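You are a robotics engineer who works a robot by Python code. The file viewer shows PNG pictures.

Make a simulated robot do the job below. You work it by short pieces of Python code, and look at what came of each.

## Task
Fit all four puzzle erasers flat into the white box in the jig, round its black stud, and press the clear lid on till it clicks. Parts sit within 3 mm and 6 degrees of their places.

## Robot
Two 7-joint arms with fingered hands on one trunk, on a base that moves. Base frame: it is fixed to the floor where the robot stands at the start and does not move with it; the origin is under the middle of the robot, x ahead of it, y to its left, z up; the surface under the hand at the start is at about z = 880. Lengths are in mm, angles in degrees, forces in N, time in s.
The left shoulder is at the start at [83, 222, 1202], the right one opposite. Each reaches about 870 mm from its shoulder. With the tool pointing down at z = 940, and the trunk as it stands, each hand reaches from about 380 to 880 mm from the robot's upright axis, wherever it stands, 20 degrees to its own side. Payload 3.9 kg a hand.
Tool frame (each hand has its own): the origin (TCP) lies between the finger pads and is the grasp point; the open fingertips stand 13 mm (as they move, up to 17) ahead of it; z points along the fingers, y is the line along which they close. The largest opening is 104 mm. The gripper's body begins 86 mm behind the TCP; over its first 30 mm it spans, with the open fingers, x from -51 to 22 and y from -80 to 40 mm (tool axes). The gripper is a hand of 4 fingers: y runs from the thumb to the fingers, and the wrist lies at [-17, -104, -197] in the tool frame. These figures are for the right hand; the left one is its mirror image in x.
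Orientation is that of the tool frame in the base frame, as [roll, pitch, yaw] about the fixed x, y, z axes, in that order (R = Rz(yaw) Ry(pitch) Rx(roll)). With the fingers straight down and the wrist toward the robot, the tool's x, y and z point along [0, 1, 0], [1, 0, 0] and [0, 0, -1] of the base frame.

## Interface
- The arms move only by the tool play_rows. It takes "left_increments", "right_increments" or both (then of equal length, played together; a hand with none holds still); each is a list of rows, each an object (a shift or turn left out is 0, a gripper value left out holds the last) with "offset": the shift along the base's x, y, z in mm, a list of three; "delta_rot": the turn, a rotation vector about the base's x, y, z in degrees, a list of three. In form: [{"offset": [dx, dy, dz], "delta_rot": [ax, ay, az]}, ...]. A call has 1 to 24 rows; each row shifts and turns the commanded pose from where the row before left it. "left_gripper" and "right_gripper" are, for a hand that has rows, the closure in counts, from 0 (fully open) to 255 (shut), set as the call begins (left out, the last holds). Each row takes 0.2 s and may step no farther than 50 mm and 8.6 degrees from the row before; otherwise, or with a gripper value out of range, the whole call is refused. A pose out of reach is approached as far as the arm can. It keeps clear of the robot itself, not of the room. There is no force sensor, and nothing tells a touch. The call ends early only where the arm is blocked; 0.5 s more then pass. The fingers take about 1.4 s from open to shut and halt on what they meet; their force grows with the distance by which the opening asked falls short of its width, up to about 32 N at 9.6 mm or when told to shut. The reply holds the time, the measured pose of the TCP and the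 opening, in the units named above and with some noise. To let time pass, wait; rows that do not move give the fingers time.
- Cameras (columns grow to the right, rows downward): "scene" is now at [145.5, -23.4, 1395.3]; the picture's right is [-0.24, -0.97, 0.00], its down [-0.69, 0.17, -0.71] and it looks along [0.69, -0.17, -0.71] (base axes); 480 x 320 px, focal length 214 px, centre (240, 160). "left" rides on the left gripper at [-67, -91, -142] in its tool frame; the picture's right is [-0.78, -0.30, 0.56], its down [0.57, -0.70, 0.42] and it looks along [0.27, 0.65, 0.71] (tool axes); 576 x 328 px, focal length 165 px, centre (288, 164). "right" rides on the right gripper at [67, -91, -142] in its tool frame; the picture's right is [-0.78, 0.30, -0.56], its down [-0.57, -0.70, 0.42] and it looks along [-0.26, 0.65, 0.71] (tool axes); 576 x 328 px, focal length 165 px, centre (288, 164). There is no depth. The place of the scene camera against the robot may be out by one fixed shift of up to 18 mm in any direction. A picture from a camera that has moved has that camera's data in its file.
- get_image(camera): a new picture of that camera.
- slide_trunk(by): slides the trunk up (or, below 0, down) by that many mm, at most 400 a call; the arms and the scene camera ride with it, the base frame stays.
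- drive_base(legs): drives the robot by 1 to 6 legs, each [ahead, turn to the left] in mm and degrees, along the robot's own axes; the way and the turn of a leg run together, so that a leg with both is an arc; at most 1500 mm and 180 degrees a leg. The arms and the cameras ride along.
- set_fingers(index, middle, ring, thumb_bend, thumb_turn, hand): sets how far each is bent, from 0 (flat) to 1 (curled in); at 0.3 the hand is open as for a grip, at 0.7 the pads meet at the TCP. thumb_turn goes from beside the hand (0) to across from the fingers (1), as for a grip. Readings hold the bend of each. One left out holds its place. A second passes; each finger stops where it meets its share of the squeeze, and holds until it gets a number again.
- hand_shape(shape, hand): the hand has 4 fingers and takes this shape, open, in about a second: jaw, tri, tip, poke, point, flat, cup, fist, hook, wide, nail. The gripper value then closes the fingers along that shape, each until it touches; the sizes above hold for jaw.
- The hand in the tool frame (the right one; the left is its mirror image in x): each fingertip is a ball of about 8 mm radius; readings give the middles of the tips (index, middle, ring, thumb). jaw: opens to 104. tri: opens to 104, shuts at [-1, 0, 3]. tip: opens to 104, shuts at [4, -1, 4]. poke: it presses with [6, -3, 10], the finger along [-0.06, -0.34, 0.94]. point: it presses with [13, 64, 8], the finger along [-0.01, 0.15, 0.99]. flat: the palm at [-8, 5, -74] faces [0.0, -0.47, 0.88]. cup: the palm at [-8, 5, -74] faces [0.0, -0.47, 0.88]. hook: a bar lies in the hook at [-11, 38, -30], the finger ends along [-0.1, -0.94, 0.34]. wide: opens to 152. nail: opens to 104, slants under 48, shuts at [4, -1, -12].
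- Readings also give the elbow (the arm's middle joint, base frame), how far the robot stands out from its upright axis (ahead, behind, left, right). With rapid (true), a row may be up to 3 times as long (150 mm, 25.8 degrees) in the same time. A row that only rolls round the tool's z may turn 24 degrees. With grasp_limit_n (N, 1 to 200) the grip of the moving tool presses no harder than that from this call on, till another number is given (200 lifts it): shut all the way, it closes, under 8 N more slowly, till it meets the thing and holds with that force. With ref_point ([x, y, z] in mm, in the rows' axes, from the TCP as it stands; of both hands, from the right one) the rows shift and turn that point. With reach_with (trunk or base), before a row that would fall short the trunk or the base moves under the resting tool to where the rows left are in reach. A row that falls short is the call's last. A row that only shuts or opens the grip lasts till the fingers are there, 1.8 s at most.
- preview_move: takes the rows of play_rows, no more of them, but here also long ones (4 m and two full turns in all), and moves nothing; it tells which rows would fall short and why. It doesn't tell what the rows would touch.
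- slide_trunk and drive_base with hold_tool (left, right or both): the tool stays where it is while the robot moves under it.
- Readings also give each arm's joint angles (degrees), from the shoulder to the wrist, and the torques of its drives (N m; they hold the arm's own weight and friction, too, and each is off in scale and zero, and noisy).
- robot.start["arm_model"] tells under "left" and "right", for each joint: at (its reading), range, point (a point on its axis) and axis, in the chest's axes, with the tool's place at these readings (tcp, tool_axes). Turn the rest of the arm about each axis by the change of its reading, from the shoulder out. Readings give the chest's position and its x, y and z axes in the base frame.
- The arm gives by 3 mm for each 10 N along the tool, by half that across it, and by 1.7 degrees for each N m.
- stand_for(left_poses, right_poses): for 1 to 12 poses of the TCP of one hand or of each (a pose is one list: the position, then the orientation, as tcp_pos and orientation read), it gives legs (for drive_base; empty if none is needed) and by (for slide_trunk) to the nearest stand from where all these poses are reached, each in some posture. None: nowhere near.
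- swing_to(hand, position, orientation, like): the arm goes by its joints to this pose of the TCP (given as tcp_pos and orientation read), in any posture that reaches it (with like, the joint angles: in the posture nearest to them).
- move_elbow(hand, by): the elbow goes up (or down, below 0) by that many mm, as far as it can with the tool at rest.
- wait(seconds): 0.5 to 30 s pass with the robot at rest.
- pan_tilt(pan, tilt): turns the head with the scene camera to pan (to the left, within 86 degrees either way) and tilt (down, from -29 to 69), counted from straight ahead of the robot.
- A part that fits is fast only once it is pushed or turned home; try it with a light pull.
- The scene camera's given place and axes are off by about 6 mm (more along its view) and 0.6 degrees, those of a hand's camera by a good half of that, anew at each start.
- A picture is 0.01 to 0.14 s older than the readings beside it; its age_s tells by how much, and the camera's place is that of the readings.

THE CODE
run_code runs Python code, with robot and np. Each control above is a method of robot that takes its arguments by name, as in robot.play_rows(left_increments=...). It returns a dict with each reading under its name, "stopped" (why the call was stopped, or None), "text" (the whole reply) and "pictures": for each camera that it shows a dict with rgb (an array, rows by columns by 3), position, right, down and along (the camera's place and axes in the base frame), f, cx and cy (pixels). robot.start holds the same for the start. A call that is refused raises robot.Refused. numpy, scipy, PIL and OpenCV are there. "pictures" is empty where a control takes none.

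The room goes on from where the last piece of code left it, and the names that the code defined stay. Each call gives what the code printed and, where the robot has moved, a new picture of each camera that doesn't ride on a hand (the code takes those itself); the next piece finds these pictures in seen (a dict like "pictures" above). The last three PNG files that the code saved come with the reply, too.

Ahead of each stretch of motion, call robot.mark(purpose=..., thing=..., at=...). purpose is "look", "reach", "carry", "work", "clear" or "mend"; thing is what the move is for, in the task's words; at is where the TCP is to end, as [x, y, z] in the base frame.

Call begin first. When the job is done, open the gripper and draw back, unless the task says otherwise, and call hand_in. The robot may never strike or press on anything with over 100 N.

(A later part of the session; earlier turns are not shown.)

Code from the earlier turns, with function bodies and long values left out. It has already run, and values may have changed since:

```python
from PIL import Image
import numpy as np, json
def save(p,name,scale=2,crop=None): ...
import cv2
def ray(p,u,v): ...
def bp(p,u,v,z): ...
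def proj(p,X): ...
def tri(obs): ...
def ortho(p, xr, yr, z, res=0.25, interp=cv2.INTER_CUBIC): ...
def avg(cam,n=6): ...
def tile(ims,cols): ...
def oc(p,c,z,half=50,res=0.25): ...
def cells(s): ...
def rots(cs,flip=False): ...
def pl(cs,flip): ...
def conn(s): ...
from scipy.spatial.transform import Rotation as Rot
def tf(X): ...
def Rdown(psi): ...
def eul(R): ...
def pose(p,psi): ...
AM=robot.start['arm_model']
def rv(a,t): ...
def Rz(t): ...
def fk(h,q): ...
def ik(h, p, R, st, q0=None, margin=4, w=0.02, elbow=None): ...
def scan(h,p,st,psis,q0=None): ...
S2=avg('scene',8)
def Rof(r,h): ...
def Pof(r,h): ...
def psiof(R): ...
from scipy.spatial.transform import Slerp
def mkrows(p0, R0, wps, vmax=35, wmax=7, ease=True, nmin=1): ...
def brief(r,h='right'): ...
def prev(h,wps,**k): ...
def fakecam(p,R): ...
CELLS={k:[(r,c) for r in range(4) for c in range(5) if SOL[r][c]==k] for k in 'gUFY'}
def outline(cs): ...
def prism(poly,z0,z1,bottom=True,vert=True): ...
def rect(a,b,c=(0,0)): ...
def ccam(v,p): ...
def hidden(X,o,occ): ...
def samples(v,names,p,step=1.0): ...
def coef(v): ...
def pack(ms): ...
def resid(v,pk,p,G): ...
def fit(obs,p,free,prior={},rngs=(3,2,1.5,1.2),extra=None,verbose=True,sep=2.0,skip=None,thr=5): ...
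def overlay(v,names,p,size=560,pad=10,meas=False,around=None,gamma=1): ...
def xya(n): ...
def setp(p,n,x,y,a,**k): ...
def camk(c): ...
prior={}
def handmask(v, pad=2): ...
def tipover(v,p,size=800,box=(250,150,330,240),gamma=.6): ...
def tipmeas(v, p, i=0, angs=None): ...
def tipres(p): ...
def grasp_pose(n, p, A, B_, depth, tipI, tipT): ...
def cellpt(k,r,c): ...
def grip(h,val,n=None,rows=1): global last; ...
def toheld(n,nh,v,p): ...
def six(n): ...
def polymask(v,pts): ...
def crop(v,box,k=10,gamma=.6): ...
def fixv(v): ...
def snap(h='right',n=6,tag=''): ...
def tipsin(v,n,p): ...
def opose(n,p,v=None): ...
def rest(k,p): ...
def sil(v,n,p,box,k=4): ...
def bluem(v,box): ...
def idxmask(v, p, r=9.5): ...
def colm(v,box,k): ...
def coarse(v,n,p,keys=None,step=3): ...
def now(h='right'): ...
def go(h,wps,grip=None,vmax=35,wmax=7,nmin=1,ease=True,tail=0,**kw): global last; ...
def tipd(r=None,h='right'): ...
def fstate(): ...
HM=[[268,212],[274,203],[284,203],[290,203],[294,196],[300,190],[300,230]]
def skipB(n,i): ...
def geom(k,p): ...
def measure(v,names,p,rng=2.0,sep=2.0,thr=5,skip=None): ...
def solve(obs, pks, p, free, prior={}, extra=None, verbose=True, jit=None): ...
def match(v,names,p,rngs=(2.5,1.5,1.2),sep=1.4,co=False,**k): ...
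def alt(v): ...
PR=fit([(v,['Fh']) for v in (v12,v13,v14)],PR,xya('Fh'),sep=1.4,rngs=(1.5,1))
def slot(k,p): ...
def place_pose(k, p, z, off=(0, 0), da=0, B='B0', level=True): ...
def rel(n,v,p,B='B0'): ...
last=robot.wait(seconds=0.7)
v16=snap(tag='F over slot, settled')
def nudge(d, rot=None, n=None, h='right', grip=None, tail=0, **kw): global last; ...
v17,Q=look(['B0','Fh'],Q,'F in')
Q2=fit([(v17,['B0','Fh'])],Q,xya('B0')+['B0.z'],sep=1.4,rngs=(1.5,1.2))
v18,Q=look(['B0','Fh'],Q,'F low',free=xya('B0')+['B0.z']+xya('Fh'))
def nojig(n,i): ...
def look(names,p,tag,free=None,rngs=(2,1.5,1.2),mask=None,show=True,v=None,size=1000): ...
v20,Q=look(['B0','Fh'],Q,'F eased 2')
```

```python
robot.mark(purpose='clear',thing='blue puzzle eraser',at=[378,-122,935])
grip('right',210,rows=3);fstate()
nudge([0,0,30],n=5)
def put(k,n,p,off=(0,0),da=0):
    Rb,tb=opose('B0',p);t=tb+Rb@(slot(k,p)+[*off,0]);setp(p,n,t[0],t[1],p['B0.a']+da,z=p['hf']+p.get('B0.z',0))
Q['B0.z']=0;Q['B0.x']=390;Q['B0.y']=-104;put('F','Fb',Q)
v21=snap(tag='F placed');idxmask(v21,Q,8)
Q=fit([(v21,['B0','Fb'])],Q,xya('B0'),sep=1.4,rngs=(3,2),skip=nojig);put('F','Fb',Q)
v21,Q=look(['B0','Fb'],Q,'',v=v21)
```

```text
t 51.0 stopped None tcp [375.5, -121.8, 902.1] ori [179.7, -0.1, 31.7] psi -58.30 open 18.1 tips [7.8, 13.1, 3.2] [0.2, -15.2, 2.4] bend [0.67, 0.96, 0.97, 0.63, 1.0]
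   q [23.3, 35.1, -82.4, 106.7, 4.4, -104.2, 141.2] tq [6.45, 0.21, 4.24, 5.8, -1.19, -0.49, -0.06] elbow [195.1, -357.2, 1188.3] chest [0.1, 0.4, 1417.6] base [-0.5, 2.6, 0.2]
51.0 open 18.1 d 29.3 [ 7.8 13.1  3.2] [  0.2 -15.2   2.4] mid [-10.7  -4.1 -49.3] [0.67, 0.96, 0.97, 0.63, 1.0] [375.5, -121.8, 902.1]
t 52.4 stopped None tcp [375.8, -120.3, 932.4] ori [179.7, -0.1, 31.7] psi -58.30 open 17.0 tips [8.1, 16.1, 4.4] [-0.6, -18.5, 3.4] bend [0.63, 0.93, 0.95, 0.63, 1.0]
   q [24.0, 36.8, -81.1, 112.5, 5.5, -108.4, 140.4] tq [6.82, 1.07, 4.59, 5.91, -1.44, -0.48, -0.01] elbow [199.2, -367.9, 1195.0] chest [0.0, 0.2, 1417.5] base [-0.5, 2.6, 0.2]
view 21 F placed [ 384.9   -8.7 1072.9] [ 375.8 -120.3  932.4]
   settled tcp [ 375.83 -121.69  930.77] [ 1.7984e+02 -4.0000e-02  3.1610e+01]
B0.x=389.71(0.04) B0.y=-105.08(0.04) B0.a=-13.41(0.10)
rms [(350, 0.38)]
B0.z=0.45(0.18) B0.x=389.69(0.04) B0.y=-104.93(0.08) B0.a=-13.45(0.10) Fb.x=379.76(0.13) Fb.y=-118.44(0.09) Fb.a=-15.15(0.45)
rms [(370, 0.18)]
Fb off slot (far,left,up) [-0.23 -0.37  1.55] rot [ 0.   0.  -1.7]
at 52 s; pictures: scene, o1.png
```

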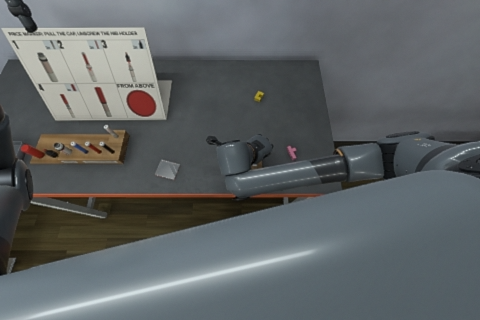

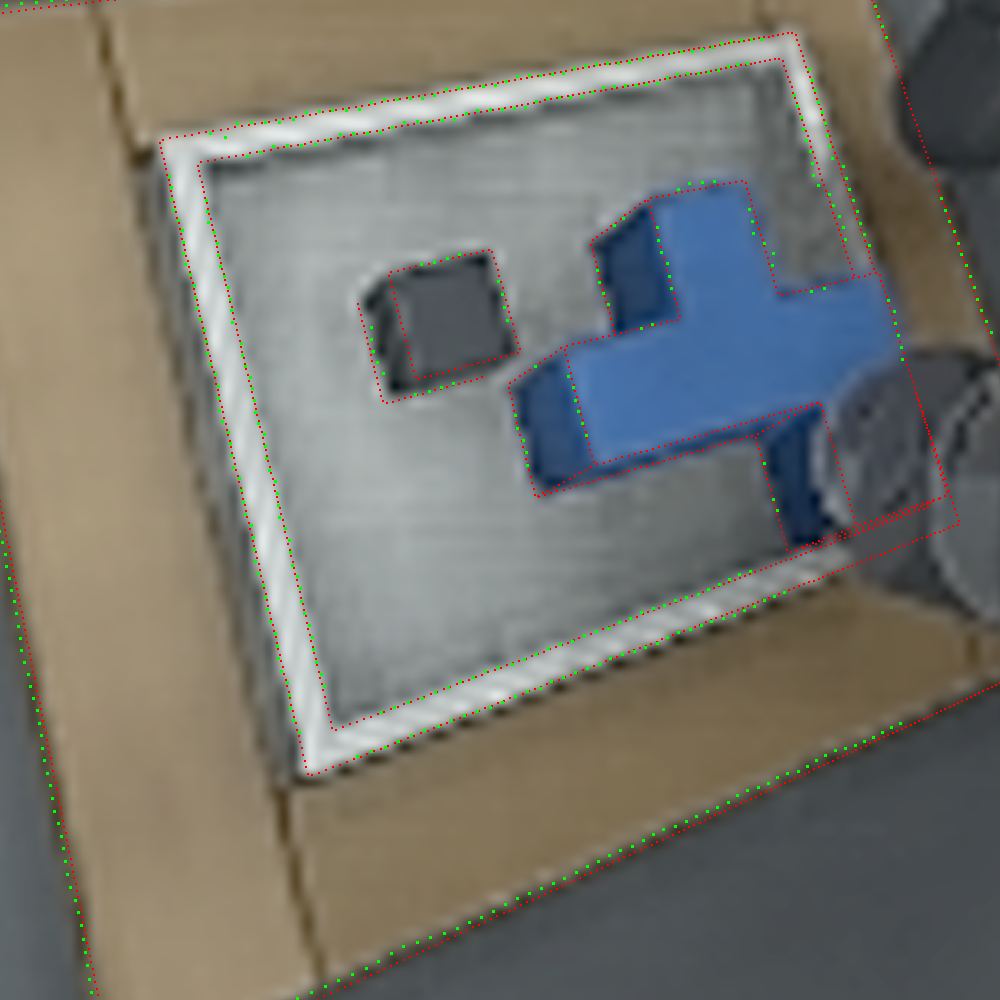

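```python
PR.update({k:Q[k] for k in Q if k.startswith(('B0.','Fb.'))});PR['B0.z']=0;PR['Fb.z']=2
def Rt(psi,tilt=0): return Rdown(psi)@rv([0,1,0],-tilt)   # tilt>0: wrist toward tool +x
def marg(h,q): rg=np.array(AM[h]['range']);return np.minimum(q-rg[:,0],rg[:,1]-q).min()
def track(h,seq,st,q,n=5):
    p0,R0=fk(h,q)[:2];B=Rz(st[2]);p0=B@p0+[st[0],st[1],st[3]];R0=B@R0
    for p,R in seq:
        sl=Slerp([0,1],Rot.from_matrix([R0,R]))
        for s in np.linspace(0,1,n+1)[1:]:
            q,e_=ik(h,p0+(np.array(p)-p0)*s,sl(s).as_matrix(),st,q,margin=3,w=0.01)
        print('   ',np.round(p),'q',q.round().astype(int),'err %.1f'%e_,'elbow',(B@fk(h,q)[2][3]+[st[0],st[1],st[3]]).round());p0,R0=np.array(p),R
    return q
qn=np.array(last['right_joint angles'])
for z in (1416,1480):
  for tilt in (0,-15):
    print(z,tilt,'U index right');track('right',[((639,-215,895),Rt(-50,tilt)),((400,-120,900),Rt(-113,tilt))],(0,0,0,z),qn)
for z in (1200,1260,1320):
  for tilt in (0,15):
    print(z,tilt,'U index left');track('right',[((520,-170,930),Rt(40,tilt)),((639,-215,895),Rt(130,tilt)),((400,-120,900),Rt(67,tilt))],(0,0,0,z),qn)
for z in (1320,1416):
    print(z,'Y');track('right',[((374,-264,895),Rt(-95)),((375,-90,900),Rt(-26))],(0,0,0,z),qn)
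    track('right',[((374,-200,930),Rt(10)),((374,-264,895),Rt(85)),((375,-90,900),Rt(154))],(0,0,0,z),qn)
```

```text
1416 0 U index right
    [ 639 -215  895] q [ 45  30 -76  63  22 -70 113] err 0.0 elbow [ 292. -315. 1241.]
    [ 400 -120  900] q [  19   21  -59   90   21 -112  169] err 31.7 elbow [ 185. -294. 1157.]
1416 -15 U index right
    [ 639 -215  895] q [ 39  38 -75  72  11 -59 128] err 0.0 elbow [ 264. -355. 1237.]
    [ 400 -120  900] q [   1   -2  -43   81  -28 -112  158] err 0.0 elbow [  97. -192. 1128.]
1480 0 U index right
    [ 639 -215  895] q [ 45  19 -81  41  23 -58 115] err 0.0 elbow [ 291. -260. 1285.]
    [ 400 -120  900] q [  20   10  -59   72   16 -110  169] err 0.0 elbow [ 186. -244. 1213.]
1480 -15 U index right
    [ 639 -215  895] q [ 39  28 -80  53   9 -49 133] err 0.0 elbow [ 268. -312. 1279.]
    [ 400 -120  900] q [   7    2  -51   69  -15 -105  169] err 0.0 elbow [ 127. -208. 1195.]
1200 0 U index left
    [ 520 -170  930] q [ 59  85 -76 129  61 -37  31] err 0.0 elbow [ 207. -485. 1225.]
    [ 639 -215  895] q [  74   24  -46   21   94 -106 -119] err 0.6 elbow [ 374. -249. 1161.]
    [ 400 -120  900] q [  5  57 -25 141  62 -68 -11] err 0.0 elbow [ 119. -457. 1034.]
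1200 15 U index left
    [ 520 -170  930] q [ 60  83 -82 134  36 -46  43] err 0.0 elbow [ 215. -481. 1219.]
    [ 639 -215  895] q [  67   47  -61   56  120  -87 -118] err 0.0 elbow [ 337. -361. 1160.]
    [ 400 -120  900] q [ -15  -15  -19  141    7 -101  -63] err 0.0 elbow [  30. -137.  925.]
1260 0 U index left
    [ 520 -170  930] q [ 62  81 -90 124  48 -29  40] err 0.0 elbow [ 225. -476. 1274.]
    [ 639 -215  895] q [  69   22  -45   21   91  -99 -122] err 10.1 elbow [ 367. -248. 1194.]
    [ 400 -120  900] q [  67   12 -102    5  161  -97  -79] err 204.8 elbow [ 350. -198. 1146.]
1260 15 U index left
    [ 520 -170  930] q [ 59  78 -91 127  23 -41  51] err 0.0 elbow [ 230. -473. 1259.]
    [ 639 -215  895] q [  65   40  -65   45  120  -84 -125] err 0.0 elbow [ 345. -335. 1198.]
    [ 400 -120  900] q [ 16  73 -58 140  26 -42   9] err 0.0 elbow [ 140. -489. 1165.]
1320 0 U index left
    [ 520 -170  930] q [  65   74 -104  115   30  -20   55] err 0.0 elbow [ 249. -461. 1320.]
    [ 639 -215  895] q [  65   21  -48   21   91  -92 -125] err 22.7 elbow [ 359. -247. 1229.]
    [ 400 -120  900] q [  61   11 -100    5  161  -89  -86] err 183.9 elbow [ 335. -205. 1177.]
1320 15 U index left
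    [ 520 -170  930] q [ 58  72 -98 119  11 -37  61] err 0.0 elbow [ 246. -461. 1295.]
    [ 639 -215  895] q [  68   27 -144   14   16   83   22] err 5.8 elbow [ 346. -288. 1215.]
    [ 400 -120  900] q [  53   75 -106  127   -7  -26   52] err 0.0 elbow [ 224. -473. 1286.]
1320 Y
    [ 374 -264  895] q [  29   61  -72  127   38 -112  169] err 0.0 elbow [ 200. -451. 1190.]
    [375 -90 900] q [  47   49 -101  130    9  -97  131] err 0.0 elbow [ 274. -395. 1190.]
    [ 374 -200  930] q [ 33  88 -91 140  -8 -49  96] err 0.0 elbow [ 147. -504. 1304.]
    [ 374 -264  895] q [  63   89 -117  108  -25   28   62] err 0.0 elbow [ 186. -493. 1348.]
    [375 -90 900] q [  81   47 -118   90  -43   57   53] err 0.0 elbow [ 348. -351. 1318.]
1416 Y
    [ 374 -264  895] q [  12   45  -62  107   17 -107  156] err 0.0 elbow [ 145. -405. 1201.]
    [375 -90 900] q [ 29  41 -92 111  -5 -88 123] err 0.0 elbow [ 211. -380. 1213.]
    [ 374 -200  930] q [ 33  75 -98 121 -20 -46 107] err 0.0 elbow [ 173. -486. 1341.]
    [ 374 -264  895] q [ 29  75 -83  89 -41  32  67] err 0.0 elbow [ 170. -486. 1337.]
    [375 -90 900] q [ 56  40 -97  72 -64  65  54] err 0.0 elbow [ 315. -347. 1297.]
at 52 s; pictures: none, as the robot has not moved
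```

```python
# scene camera offset from the box, then the pink piece
PS=dict(PR);PS.update({'B0.x':390.5,'B0.y':-104.5,'scene.t0':5,'scene.t1':0})
PS=fit([(S2,['B0'])],PS,['scene.t0','scene.t1'],sep=1,rngs=(3,2,1.5))
setp(PS,'Y0',372,-260,-82);PS=coarse(S2,'Y0',PS);PS=fit([(S2,['Y0'])],PS,xya('Y0'),sep=1,rngs=(1.5,1.2))
Image.fromarray(tile([overlay(S2,['B0'],PS,500),overlay(S2,['Y0'],PS,500)],2)).save('o1.png')
PR.update({k:PS[k] for k in PS if k.startswith(('Y0','scene'))})
CMD={'right':[np.array([376.2,-121.3,931.1]),Rot.from_euler('xyz',[179.75,-.06,31.65],degrees=True).as_matrix()],'left':None}
def play(h,rows,grip=None,**kw):
    global last
    for i in range(0,len(rows),24):
        a={h+'_increments':rows[i:i+24]};a.update(kw)
        if grip is not None:a[h+'_gripper']=int(grip)
        last=robot.play_rows(**a)
        for x in rows[i:i+24]:
            CMD[h][0]=CMD[h][0]+x.get('offset',[0,0,0]);CMD[h][1]=Rot.from_rotvec(x.get('delta_rot',[0,0,0]),degrees=True).as_matrix()@CMD[h][1]
        if last['stopped'] or np.linalg.norm(Pof(last,h)-CMD[h][0])>8: print('!!',last['text']);break
    brief(last,h);print('   cmd',CMD[h][0].round(2),np.round(eul(CMD[h][1]),2));return last
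def go(h,wps,grip=None,vmax=35,wmax=7,nmin=1,ease=True,tail=0,**kw):
    return play(h,mkrows(*CMD[h],wps,vmax=vmax,wmax=wmax,nmin=nmin,ease=ease)+[dict(offset=[0,0,0])]*tail,grip,**kw)
def nudge(d,rot=None,n=None,h='right',grip=None,tail=0,**kw):
    w=Rz(PR['B0.a'])@np.array(d,float);n=n or max(1,int(np.ceil(np.linalg.norm(w)/3)))
    return play(h,[dict(offset=[float(x) for x in w/n],delta_rot=[float(x) for x in (Rz(PR['B0.a'])@np.array(rot if rot is not None else [0,0,0.]))/n]) for i in range(n)]+[dict(offset=[0,0,0])]*tail,grip,**kw)
def prev(h,wps,**k):
    rows=mkrows(*CMD[h],wps,**k);x=robot.preview_move(**{h+'_increments':rows[:24]}); print(len(rows),x['text'])
YA=cellpt('Y',3.5,1.5)+[-6,0];YB=cellpt('Y',1.5,1.17)+[6,0];YI,YT=[8.3,16,4.2],[0.2,-20,2.6]
pg,psi=grasp_pose('Y0',PR,YA,YB,4.2,YI,YT);pg[2]=893.2;print(pg,psi)
prev('right',[(pg+[0,0,25],Rdown(psi)),(pg,Rdown(psi))])
```

```text
scene.t0=-0.46(0.24) scene.t1=-1.55(0.11)
rms [(193, 0.31)]
coarse [ 372.54 -270.14  -80.4 ] 81.9
Y0.x=371.86(0.34) Y0.y=-269.12(0.19) Y0.a=-82.60(0.77)
rms [(52, 0.13)]
[ 368.94298475 -274.83487289  893.2       ] -88.90753646861455
8 every row is in reach
right fingertips at the last pose, as now bent (base frame): [[377.0, -290.0, 890.0], [358.0, -270.0, 940.0], [338.0, -268.0, 948.0], [368.0, -256.0, 891.0]]
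at 52 s; pictures: scene, o1.png
```

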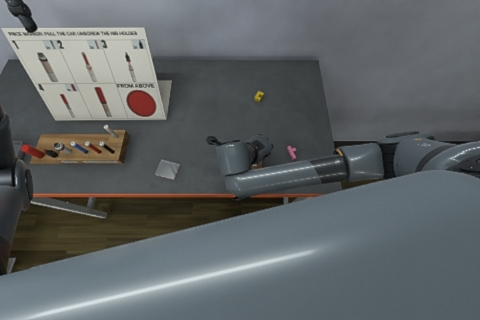

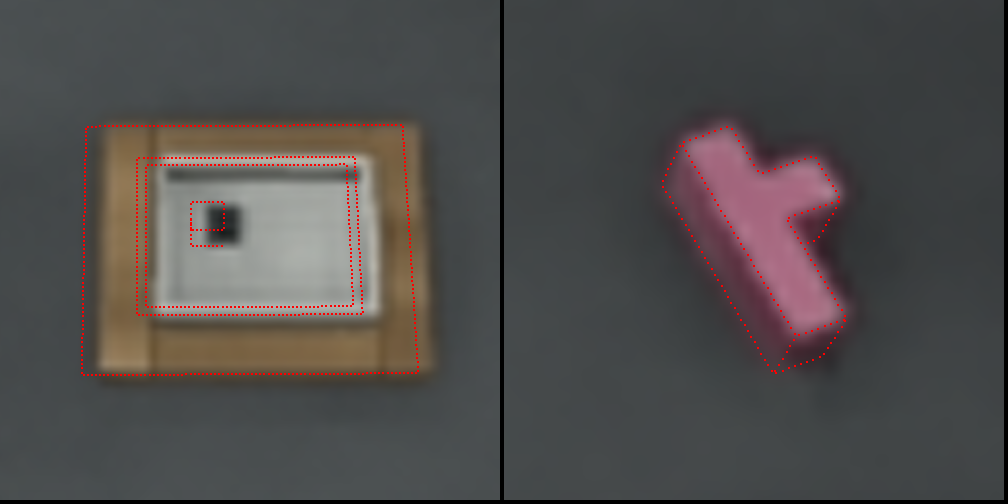

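```python
PS['scene.t0']=-6.5;PS=fit([(S2,['B0'])],PS,['scene.t0','scene.t1'],sep=1,rngs=(1.5,1.2))
PS['Y0.y']+=5.5;PS['Y0.x']+=1.3;PS=fit([(S2,['Y0'])],PS,xya('Y0'),sep=1,rngs=(1.5,1.2));PR.update({k:PS[k] for k in PS if k.startswith(('Y0','scene'))})
pg,psi=grasp_pose('Y0',PR,YA,YB,4.2,YI,YT);pg[2]=893.2;print(pg,psi)
robot.mark(purpose='reach',thing='pink puzzle eraser',at=[float(x) for x in pg])
go('right',[(pg+[1,25,34],Rdown(psi+3)),(pg+[0,0,24],Rdown(psi))],grip=160,vmax=26,wmax=6,tail=2);fstate()
v22=snap(tag='above Y');idxmask(v22,PR,8)
PR=coarse(v22,'Y0',PR);PR=fit([(v22,['Y0'])],PR,xya('Y0'),sep=1.4,rngs=(2,1.5,1))
fit([(v22,['Y0'])],PR,xya('Y0')+['Y0.z'],sep=1.4,rngs=(1.2,1))
Image.fromarray(tile([overlay(v22,['Y0'],PR,700,pad=20,gamma=.7,meas=True),tipover(v22,PR,700,(240,155,320,235))],2)).save('o1.png')
```

```text
scene.t0=-6.11(0.13) scene.t1=-1.55(0.11)
rms [(295, 0.29)]
Y0.x=373.22(0.34) Y0.y=-263.63(0.18) Y0.a=-82.61(0.77)
rms [(52, 0.13)]
[ 370.30138421 -269.34257568  893.2       ] -88.91450804741405
t 54.5 stopped None tcp [370.3, -268.3, 919.7] ori [179.6, 0.1, 1.0] psi -89.00 open 37.1 tips [9.0, 25.7, 4.2] [0.6, -28.6, 3.4] bend [0.56, 0.93, 0.95, 0.56, 1.0]
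   q [11.6, 49.2, -63.1, 113.4, 15.2, -107.4, 152.4] tq [6.93, 4.36, 4.62, 5.42, -1.41, -0.67, 0.02] elbow [140.8, -420.0, 1220.8] chest [1.3, -0.1, 1416.7] base [-0.5, 2.6, 0.2]
   cmd [ 370.3  -269.34  917.2 ] [180.     0.     1.09]
54.5 open 37.1 d 55.0 [ 9.  25.7  4.2] [  0.6 -28.6   3.4] mid [-11.2  -3.1 -46.4] [0.56, 0.93, 0.95, 0.56, 1.0] [370.3, -268.3, 919.7]
view 22 above Y [ 435.6 -177.1 1059.5] [ 370.3 -268.3  919.7]
   settled tcp [ 369.58 -269.82  917.75] [179.78   0.21   0.95]
coarse [ 372.08 -266.01  -81.7 ] 19.2
Y0.x=372.64(0.10) Y0.y=-265.36(0.08) Y0.a=-82.42(0.34)
rms [(88, 0.17)]
Y0.x=372.95(0.25) Y0.y=-264.85(0.39) Y0.a=-82.41(0.33) Y0.z=1.09(0.82)
rms [(87, 0.16)]
at 55 s; pictures: scene, o1.png
```

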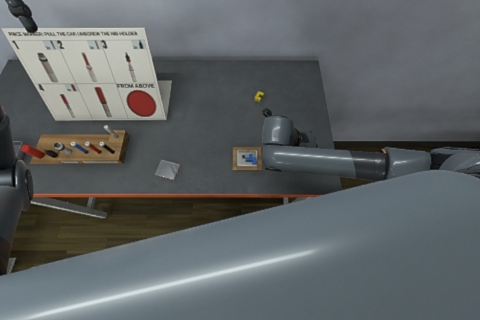

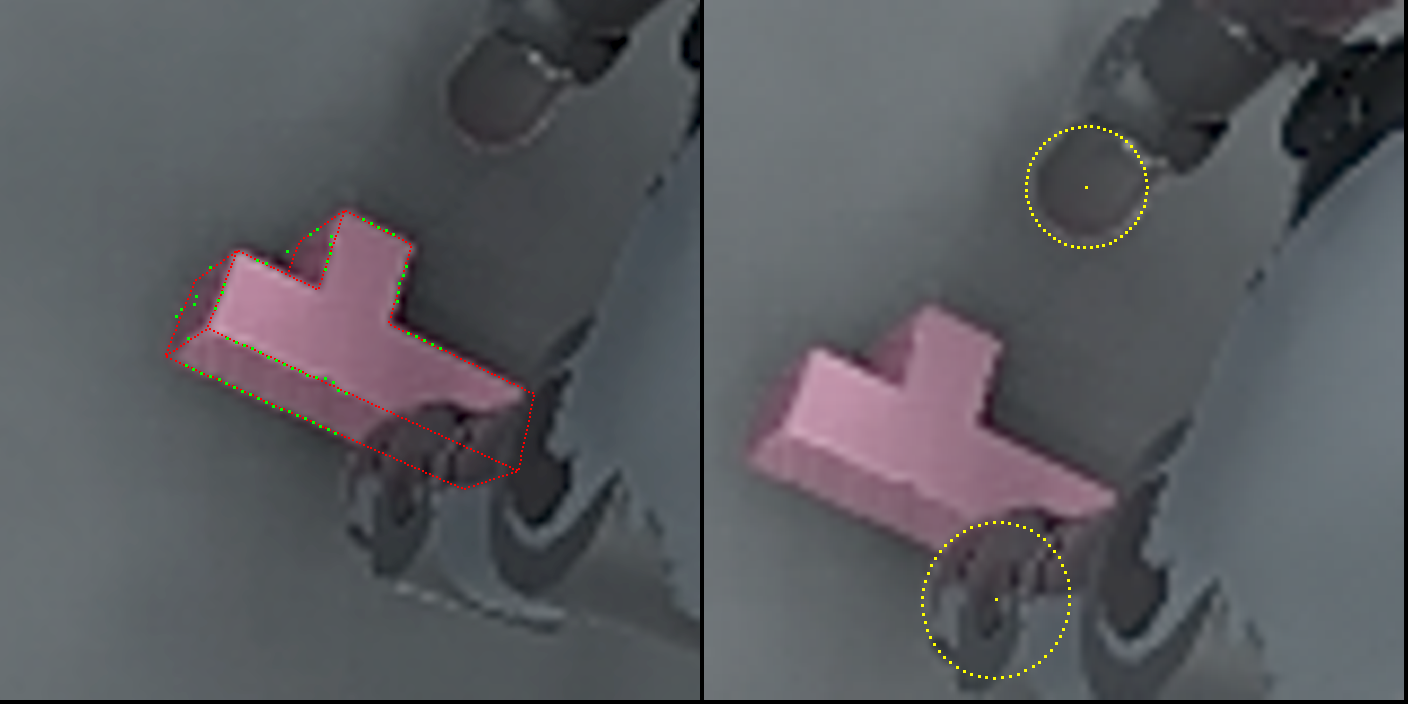

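```python
def to(v,p,R):
    # aim given in the frame of view v -> commanded frame
    return CMD['right'][0]+(np.array(p)-v['tcp']),R@v['R'].T@CMD['right'][1]
pg,psi=grasp_pose('Y0',PR,YA,YB,4.2,YI,YT);pg[2]=v22['tcp'][2]-24.8
pc,Rc=to(v22,pg,Rdown(psi));print(pg,psi,pc)
go('right',[(pc+[0,0,12],Rc),(pc,Rc)],vmax=9)
v23=snap(tag='at Y');idxmask(v23,PR,8)
Q=fit([(v23,['Y0'])],PR,xya('Y0'),sep=1.4,rngs=(2,1.5,1));print(tipsin(v23,'Y0',Q),YB,YA)
Image.fromarray(tile([overlay(v23,['Y0'],Q,700,pad=20,gamma=.7,meas=True),tipover(v23,PR,700,(240,155,320,235))],2)).save('o1.png')
```

```text
[ 369.74730249 -271.0835347   892.95496416] -88.7224410700474 [ 370.47331693 -270.60138272  892.4       ]
t 55.8 stopped None tcp [369.2, -270.5, 892.7] ori [-179.9, 0.0, 1.1] psi -88.90 open 37.1 tips [9.0, 25.7, 4.2] [0.6, -28.6, 3.4] bend [0.56, 0.93, 0.95, 0.56, 1.0]
   q [12.2, 48.0, -65.1, 108.8, 14.7, -103.3, 153.2] tq [7.01, 4.96, 5.02, 5.4, -1.23, -0.48, 0.01] elbow [143.7, -415.0, 1214.2] chest [1.0, -0.1, 1416.6] base [-0.5, 2.6, 0.2]
   cmd [ 370.47 -270.6   892.4 ] [-179.78   -0.21    1.42]
view 23 at Y [ 437.2 -180.1 1035.6] [ 369.2 -270.5  892.7]
   settled tcp [ 371.64 -272.14  893.19] [-1.7992e+02  5.0000e-02  1.0000e+00]
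Y0.x=373.60(0.09) Y0.y=-266.34(0.09) Y0.a=-82.44(0.34)
rms [(92, 0.2)]
[[ 32.05   3.31  10.81]
 [-22.86   1.16  11.69]] [22.34232787  2.89133493] [-14.79971501  -1.25710214]
at 56 s; pictures: scene, o1.png
```

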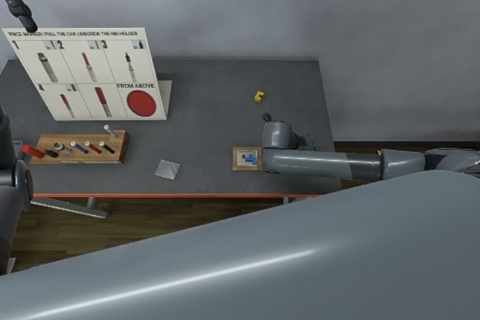

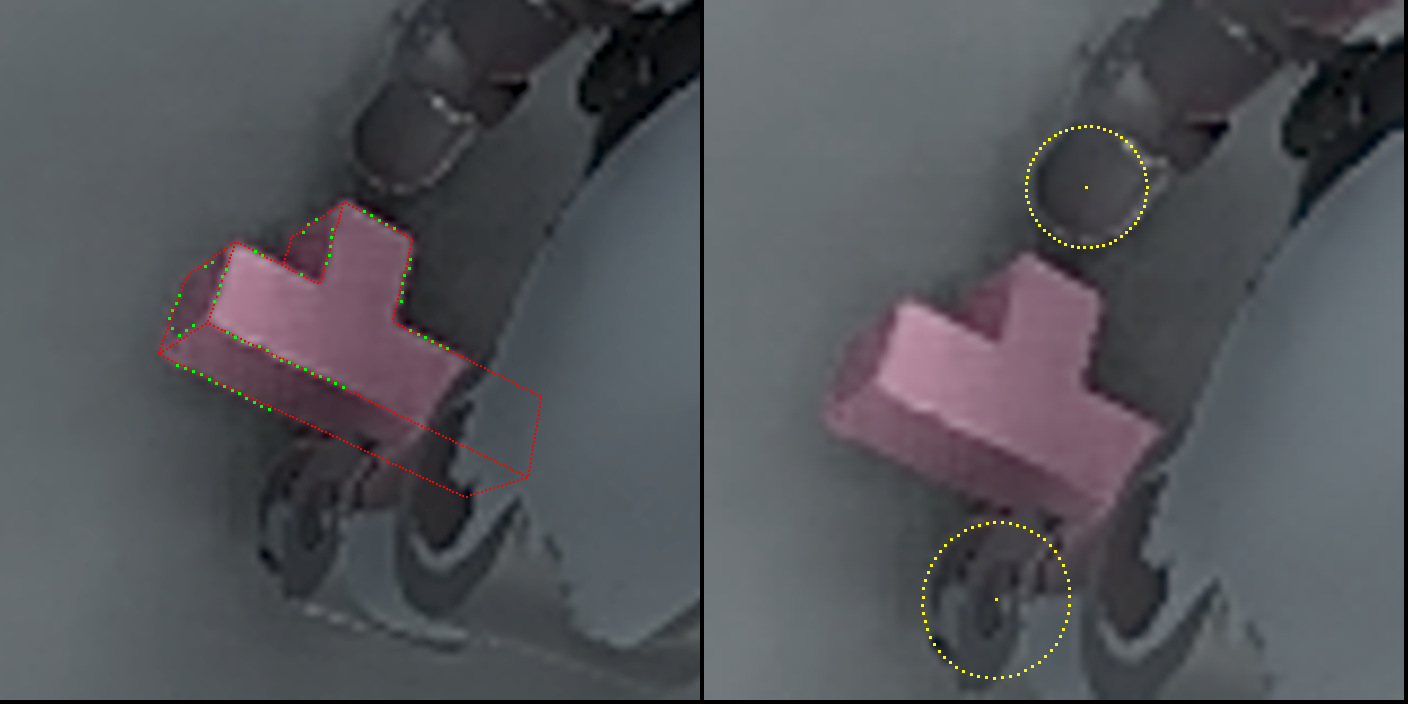

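```python
d=Rz(Q['Y0.a'])@np.array([0.3,-1.0,-0.6])
play('right',[dict(offset=[float(x) for x in d]),dict(offset=[0,0,0])])
grip('right',216,12,rows=5);fstate()
last=robot.wait(seconds=0.6);fstate()
v24=snap(tag='Y gripped');idxmask(v24,PR,8)
Q=fit([(v24,['Y0'])],Q,xya('Y0'),sep=1.4,rngs=(2,1.5,1));print(tipsin(v24,'Y0',Q))
fit([(v24,['Y0'])],Q,six('Y0'),sep=1.4,rngs=(1.2,1))
Image.fromarray(tile([overlay(v24,['Y0'],Q,700,pad=20,gamma=.7,meas=True),tipover(v24,PR,700,(240,155,320,235))],2)).save('o1.png')
```

```text
t 56.6 stopped None tcp [371.0, -270.7, 893.3] ori [179.9, -0.3, 1.4] psi -88.60 open 37.6 tips [9.0, 25.7, 4.2] [0.6, -28.6, 3.4] bend [0.56, 0.93, 0.95, 0.56, 1.0]
   q [12.0, 48.2, -65.4, 109.0, 14.1, -103.1, 153.3] tq [5.1, 4.11, 4.14, 4.98, -0.71, -0.43, -0.05] elbow [139.5, -416.7, 1213.9] chest [1.0, -0.1, 1416.7] base [-0.5, 2.6, 0.2]
   cmd [ 369.52 -271.03  891.8 ] [-179.78   -0.21    1.42]
t 58.0 stopped None tcp [368.1, -269.5, 891.8] ori [-180.0, -0.2, 1.4] psi -88.60 open 22.9 tips [7.4, 15.9, 3.0] [-1.3, -17.6, 2.2] bend [0.64, 0.99, 1.0, 0.62, 1.0]
   q [12.0, 48.1, -65.4, 109.0, 14.2, -103.0, 153.3] tq [6.17, 5.07, 4.43, 5.61, -1.15, -0.48, -0.02] elbow [139.5, -416.7, 1213.9] chest [1.0, -0.2, 1416.6] base [-0.5, 2.6, 0.2]
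58.0 open 22.9 d 34.6 [ 7.4 15.9  3. ] [ -1.3 -17.6   2.2] mid [-11.3  -3.5 -54.8] [0.64, 0.99, 1.0, 0.62, 1.0] [368.1, -269.5, 891.8]
58.6 open 22.3 d 36.5 [ 7.6 17.8  2.8] [ -1.3 -17.6   2.2] mid [-11.   -2.8 -57. ] [0.64, 1.0, 1.0, 0.62, 1.0] [368.0, -269.6, 892.0]
view 24 Y gripped [ 434.1 -178.6 1035. ] [ 368.  -269.6  892. ]
   settled tcp [ 369.35 -270.67  892.25] [-1.7981e+02 -9.0000e-02  1.2900e+00]
Y0.x=372.11(0.10) Y0.y=-268.57(0.09) Y0.a=-74.06(0.33)
rms [(85, 0.23)]
[[ 20.4   -0.38  11.25]
 [-16.1   -0.04  11.96]]
Y0.x=371.90(0.39) Y0.y=-267.89(0.55) Y0.z=1.15(0.92) Y0.a=-74.73(0.38) Y0.rx=0.50(0.56) Y0.ry=1.97(0.73)
rms [(84, 0.19)]
at 59 s; pictures: scene, o1.png
```

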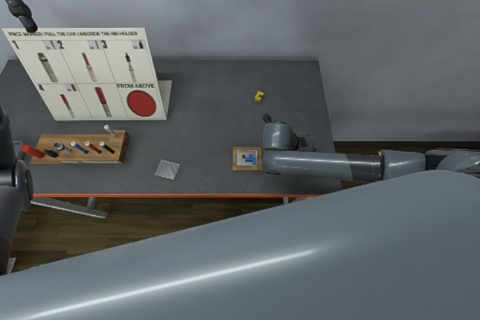

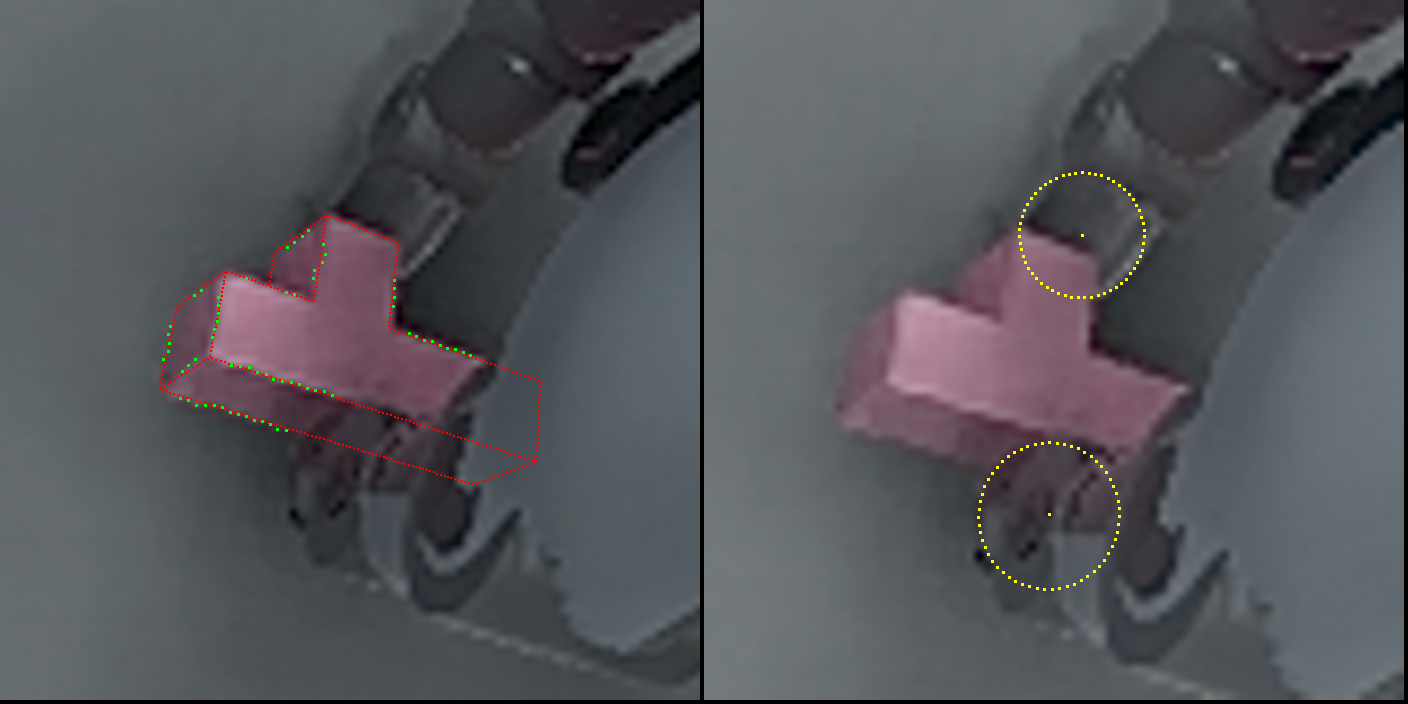

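```python
robot.mark(purpose='mend',thing='pink puzzle eraser',at=[372,-270,892])
grip('right',180,rows=3);fstate()
d=Rz(Q['Y0.a'])@np.array([0,2.6,-0.3])
play('right',[dict(offset=[float(x) for x in d]),dict(offset=[0,0,0])]);fstate()
v25=snap(tag='Y open');idxmask(v25,PR,8)
Q=fit([(v25,['Y0'])],Q,xya('Y0'),sep=1.4,rngs=(2,1.5,1));print(tipsin(v25,'Y0',Q))
Image.fromarray(tile([overlay(v25,['Y0'],Q,700,pad=20,gamma=.7,meas=True),tipover(v25,PR,700,(240,155,320,235))],2)).save('o1.png')
```

```text
t 60.0 stopped None tcp [368.2, -269.6, 891.8] ori [-180.0, -0.2, 1.4] psi -88.60 open 32.5 tips [9.1, 20.8, 3.6] [-1.7, -22.8, 2.0] bend [0.6, 1.0, 1.0, 0.57, 1.0]
   q [12.0, 48.1, -65.4, 108.9, 14.2, -103.0, 153.3] tq [6.26, 4.22, 4.6, 5.14, -1.21, -0.53, -0.03] elbow [139.5, -416.7, 1213.9] chest [1.0, -0.1, 1416.6] base [-0.5, 2.6, 0.2]
60.0 open 32.5 d 44.9 [ 9.1 20.8  3.6] [ -1.7 -22.8   2. ] mid [-11.   -2.8 -57. ] [0.6, 1.0, 1.0, 0.57, 1.0] [368.2, -269.6, 891.8]
t 60.5 stopped None tcp [369.9, -270.6, 892.2] ori [179.9, -0.2, 1.3] psi -88.70 open 32.4 tips [9.1, 20.8, 3.6] [-0.5, -22.2, 1.9] bend [0.6, 1.0, 1.0, 0.58, 1.0]
   q [12.2, 47.8, -65.3, 108.5, 14.3, -103.0, 153.1] tq [6.84, 4.04, 4.51, 4.32, -1.02, -0.19, -0.03] elbow [139.3, -418.0, 1210.9] chest [-0.5, 0.6, 1417.9] base [-0.5, 2.6, 0.2]
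   cmd [ 372.02 -270.32  891.5 ] [-179.78   -0.21    1.42]
60.5 open 32.4 d 44.1 [ 9.1 20.8  3.6] [ -0.5 -22.2   1.9] mid [-11.   -2.8 -57. ] [0.6, 1.0, 1.0, 0.58, 1.0] [369.9, -270.6, 892.2]
view 25 Y open [ 435.3 -176.9 1033.5] [ 369.9 -270.6  892.2]
   settled tcp [ 370.7  -269.44  890.98] [ 1.80e+02 -1.60e-01  1.28e+00]
Y0.x=371.67(0.09) Y0.y=-267.27(0.09) Y0.a=-75.44(0.32)
rms [(84, 0.2)]
[[ 24.2    2.61   9.26]
 [-19.86   3.14  10.93]]
at 61 s; pictures: scene, o1.png
```

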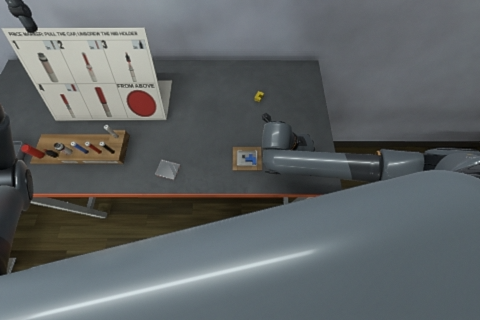

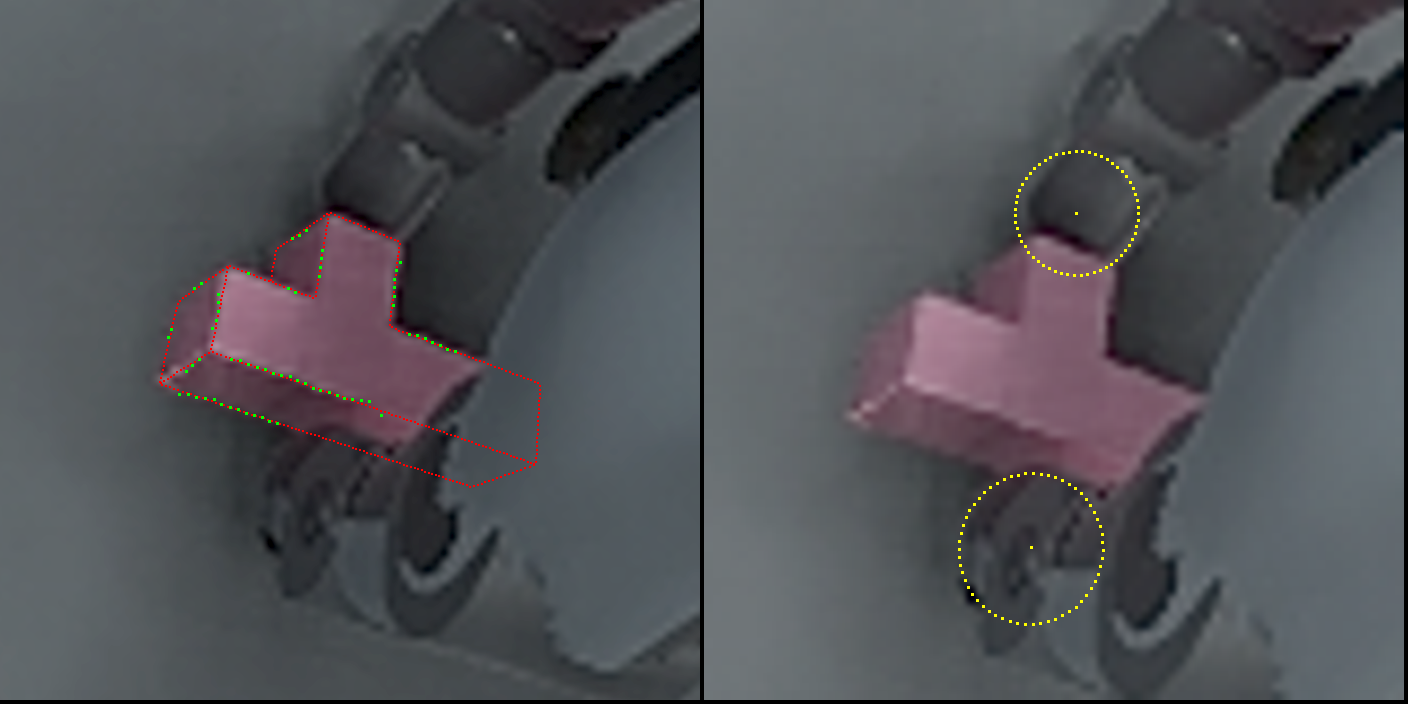

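```python
grip('right',216,12,rows=5);fstate()
last=robot.wait(seconds=0.6);fstate()
v26=snap(tag='Y gripped 2');idxmask(v26,PR,8)
Q=fit([(v26,['Y0'])],Q,xya('Y0'),sep=1.4,rngs=(2,1.5,1));print(tipsin(v26,'Y0',Q))
Image.fromarray(tile([overlay(v26,['Y0'],Q,700,pad=20,gamma=.7,meas=True),tipover(v26,PR,700,(240,155,320,235))],2)).save('o1.png')
```

```text
t 62.0 stopped None tcp [372.5, -270.8, 892.5] ori [179.9, -0.3, 1.3] psi -88.70 open 21.3 tips [8.1, 17.6, 4.1] [-1.9, -16.6, 2.3] bend [0.63, 0.98, 1.0, 0.62, 1.0]
   q [12.3, 47.8, -65.3, 108.5, 14.2, -103.1, 153.2] tq [5.78, 3.95, 4.39, 5.11, -0.74, -0.24, -0.13] elbow [139.3, -418.0, 1210.9] chest [-0.1, 0.6, 1417.8] base [-0.5, 2.6, 0.2]
62.0 open 21.3 d 35.7 [ 8.1 17.6  4.1] [ -1.9 -16.6   2.3] mid [-11.5  -3.1 -52.8] [0.63, 0.98, 1.0, 0.62, 1.0] [372.5, -270.8, 892.5]
62.6 open 21.3 d 35.7 [ 8.1 17.6  4.1] [ -1.9 -16.6   2.3] mid [-10.9  -1.8 -55.8] [0.63, 1.0, 1.0, 0.62, 1.0] [372.5, -270.8, 892.5]
view 26 Y gripped 2 [ 436.5 -177.9 1034.6] [ 372.5 -270.8  892.5]
   settled tcp [ 372.25 -270.41  891.9 ] [-179.98   -0.28    1.31]
Y0.x=371.97(0.10) Y0.y=-269.71(0.10) Y0.a=-70.82(0.36)
rms [(70, 0.28)]
[[ 19.99   2.36   9.69]
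 [-15.63   3.33  11.45]]
at 63 s; pictures: scene, o1.png
```

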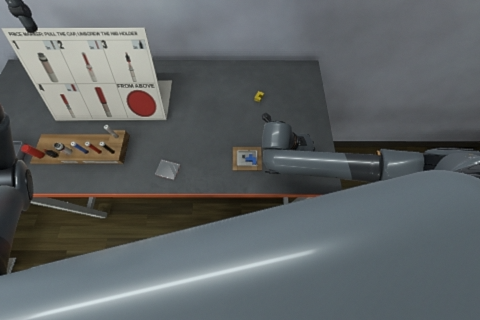

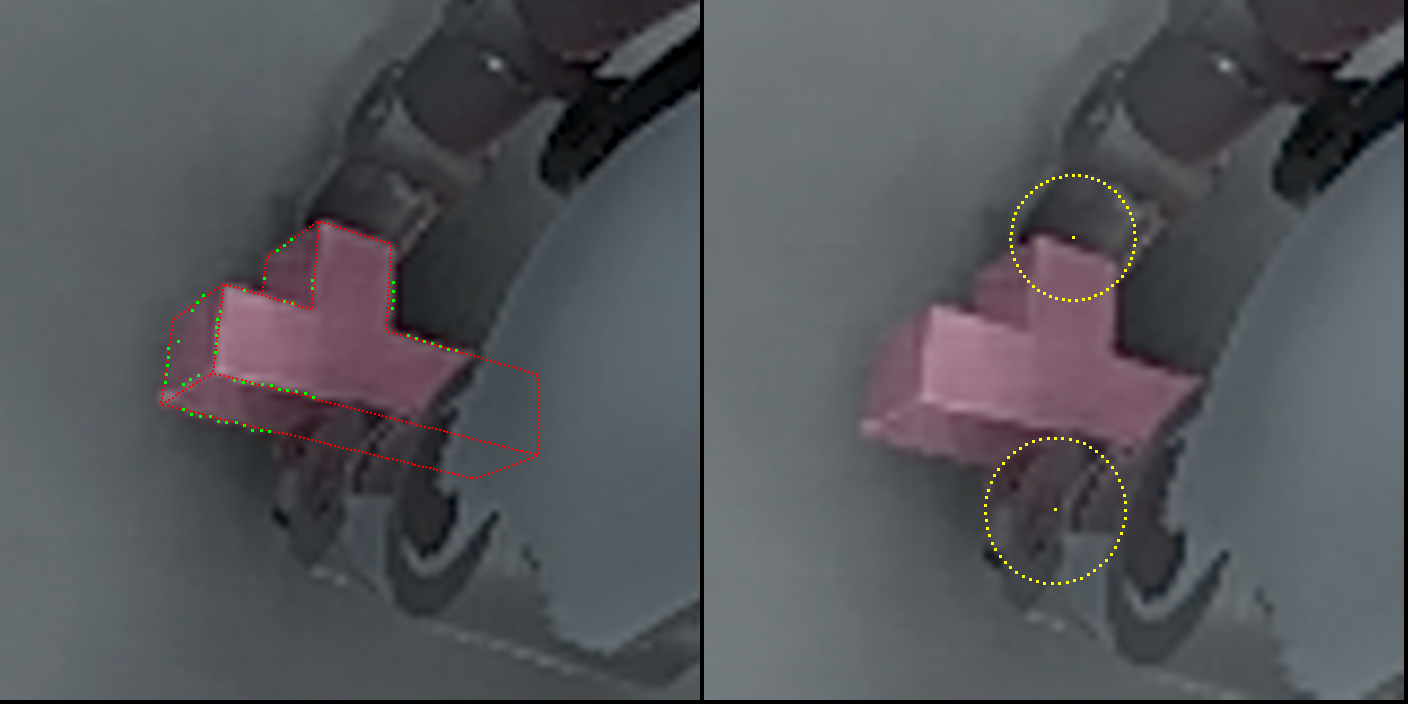

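```python
robot.mark(purpose='carry',thing='pink puzzle eraser',at=[375,-95,900])
toheld('Y0','Yh',v26,Q);print([round(float(Q[k]),2) for k in six('Yh')])
Q6=fit([(v26,['Yh'])],Q,six('Yh'),sep=1.2,rngs=(1.5,1.2,1))
p0,R0=CMD['right']
go('right',[(p0+[0,0,9],R0),(p0+[0,20,13],Rz(5)@R0)],vmax=7);fstate()
v27=snap(tag='Y lifted');idxmask(v27,PR,8)
Q7=fit([(v27,['Yh'])],Q6,six('Yh'),sep=1.2,rngs=(2,1.5,1.2,1));print(tipsin(v27,'Yh',Q7))
Image.fromarray(tile([overlay(v26,['Yh'],Q6,700,pad=8,gamma=.7,meas=True),overlay(v27,['Yh'],Q7,700,pad=8,gamma=.7,meas=True)],2)).save('o1.png')
Image.fromarray(tile([crop(v,(245,165,315,235)) for v in (v26,v27)],2)).save('o2.png')
```

```text
[-0.7, -0.33, -13.76, 17.87, -0.28, -0.02]
Yh.x=-2.07(0.57) Yh.y=0.25(0.41) Yh.z=-11.33(0.97) Yh.a=17.44(0.40) Yh.rx=-0.85(0.67) Yh.ry=0.14(0.61)
rms [(74, 0.24)]
t 64.3 stopped None tcp [371.4, -249.5, 904.2] ori [179.9, -0.1, 6.1] psi -83.90 open 21.3 tips [8.1, 17.6, 4.1] [0.3, -17.1, 1.9] bend [0.63, 1.0, 1.0, 0.63, 1.0]
   q [13.1, 47.4, -66.9, 111.2, 12.3, -104.7, 150.6] tq [7.12, 4.16, 4.85, 5.2, -1.32, -0.49, -0.05] elbow [146.2, -415.9, 1211.0] chest [-0.3, 0.2, 1418.0] base [-0.5, 2.6, 0.2]
   cmd [ 372.02 -250.32  904.5 ] [-179.78   -0.21    6.42]
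64.3 open 21.3 d 35.6 [ 8.1 17.6  4.1] [  0.3 -17.1   1.9] mid [-10.7  -1.8 -57. ] [0.63, 1.0, 1.0, 0.63, 1.0] [371.4, -249.5, 904.2]
view 27 Y lifted [ 427.6 -153.5 1047.1] [ 371.4 -249.5  904.2]
   settled tcp [ 370.92 -251.15  904.62] [-1.7992e+02 -1.0000e-02  6.2800e+00]
Yh.x=-1.29(0.52) Yh.y=0.32(0.33) Yh.z=-13.60(0.90) Yh.a=15.09(0.36) Yh.rx=-0.59(0.60) Yh.ry=0.41(0.62)
rms [(75, 0.24)]
[[ 20.18   2.51   9.71]
 [-15.38   4.    11.59]]
at 64 s; pictures: scene, o1.png, o2.png
```

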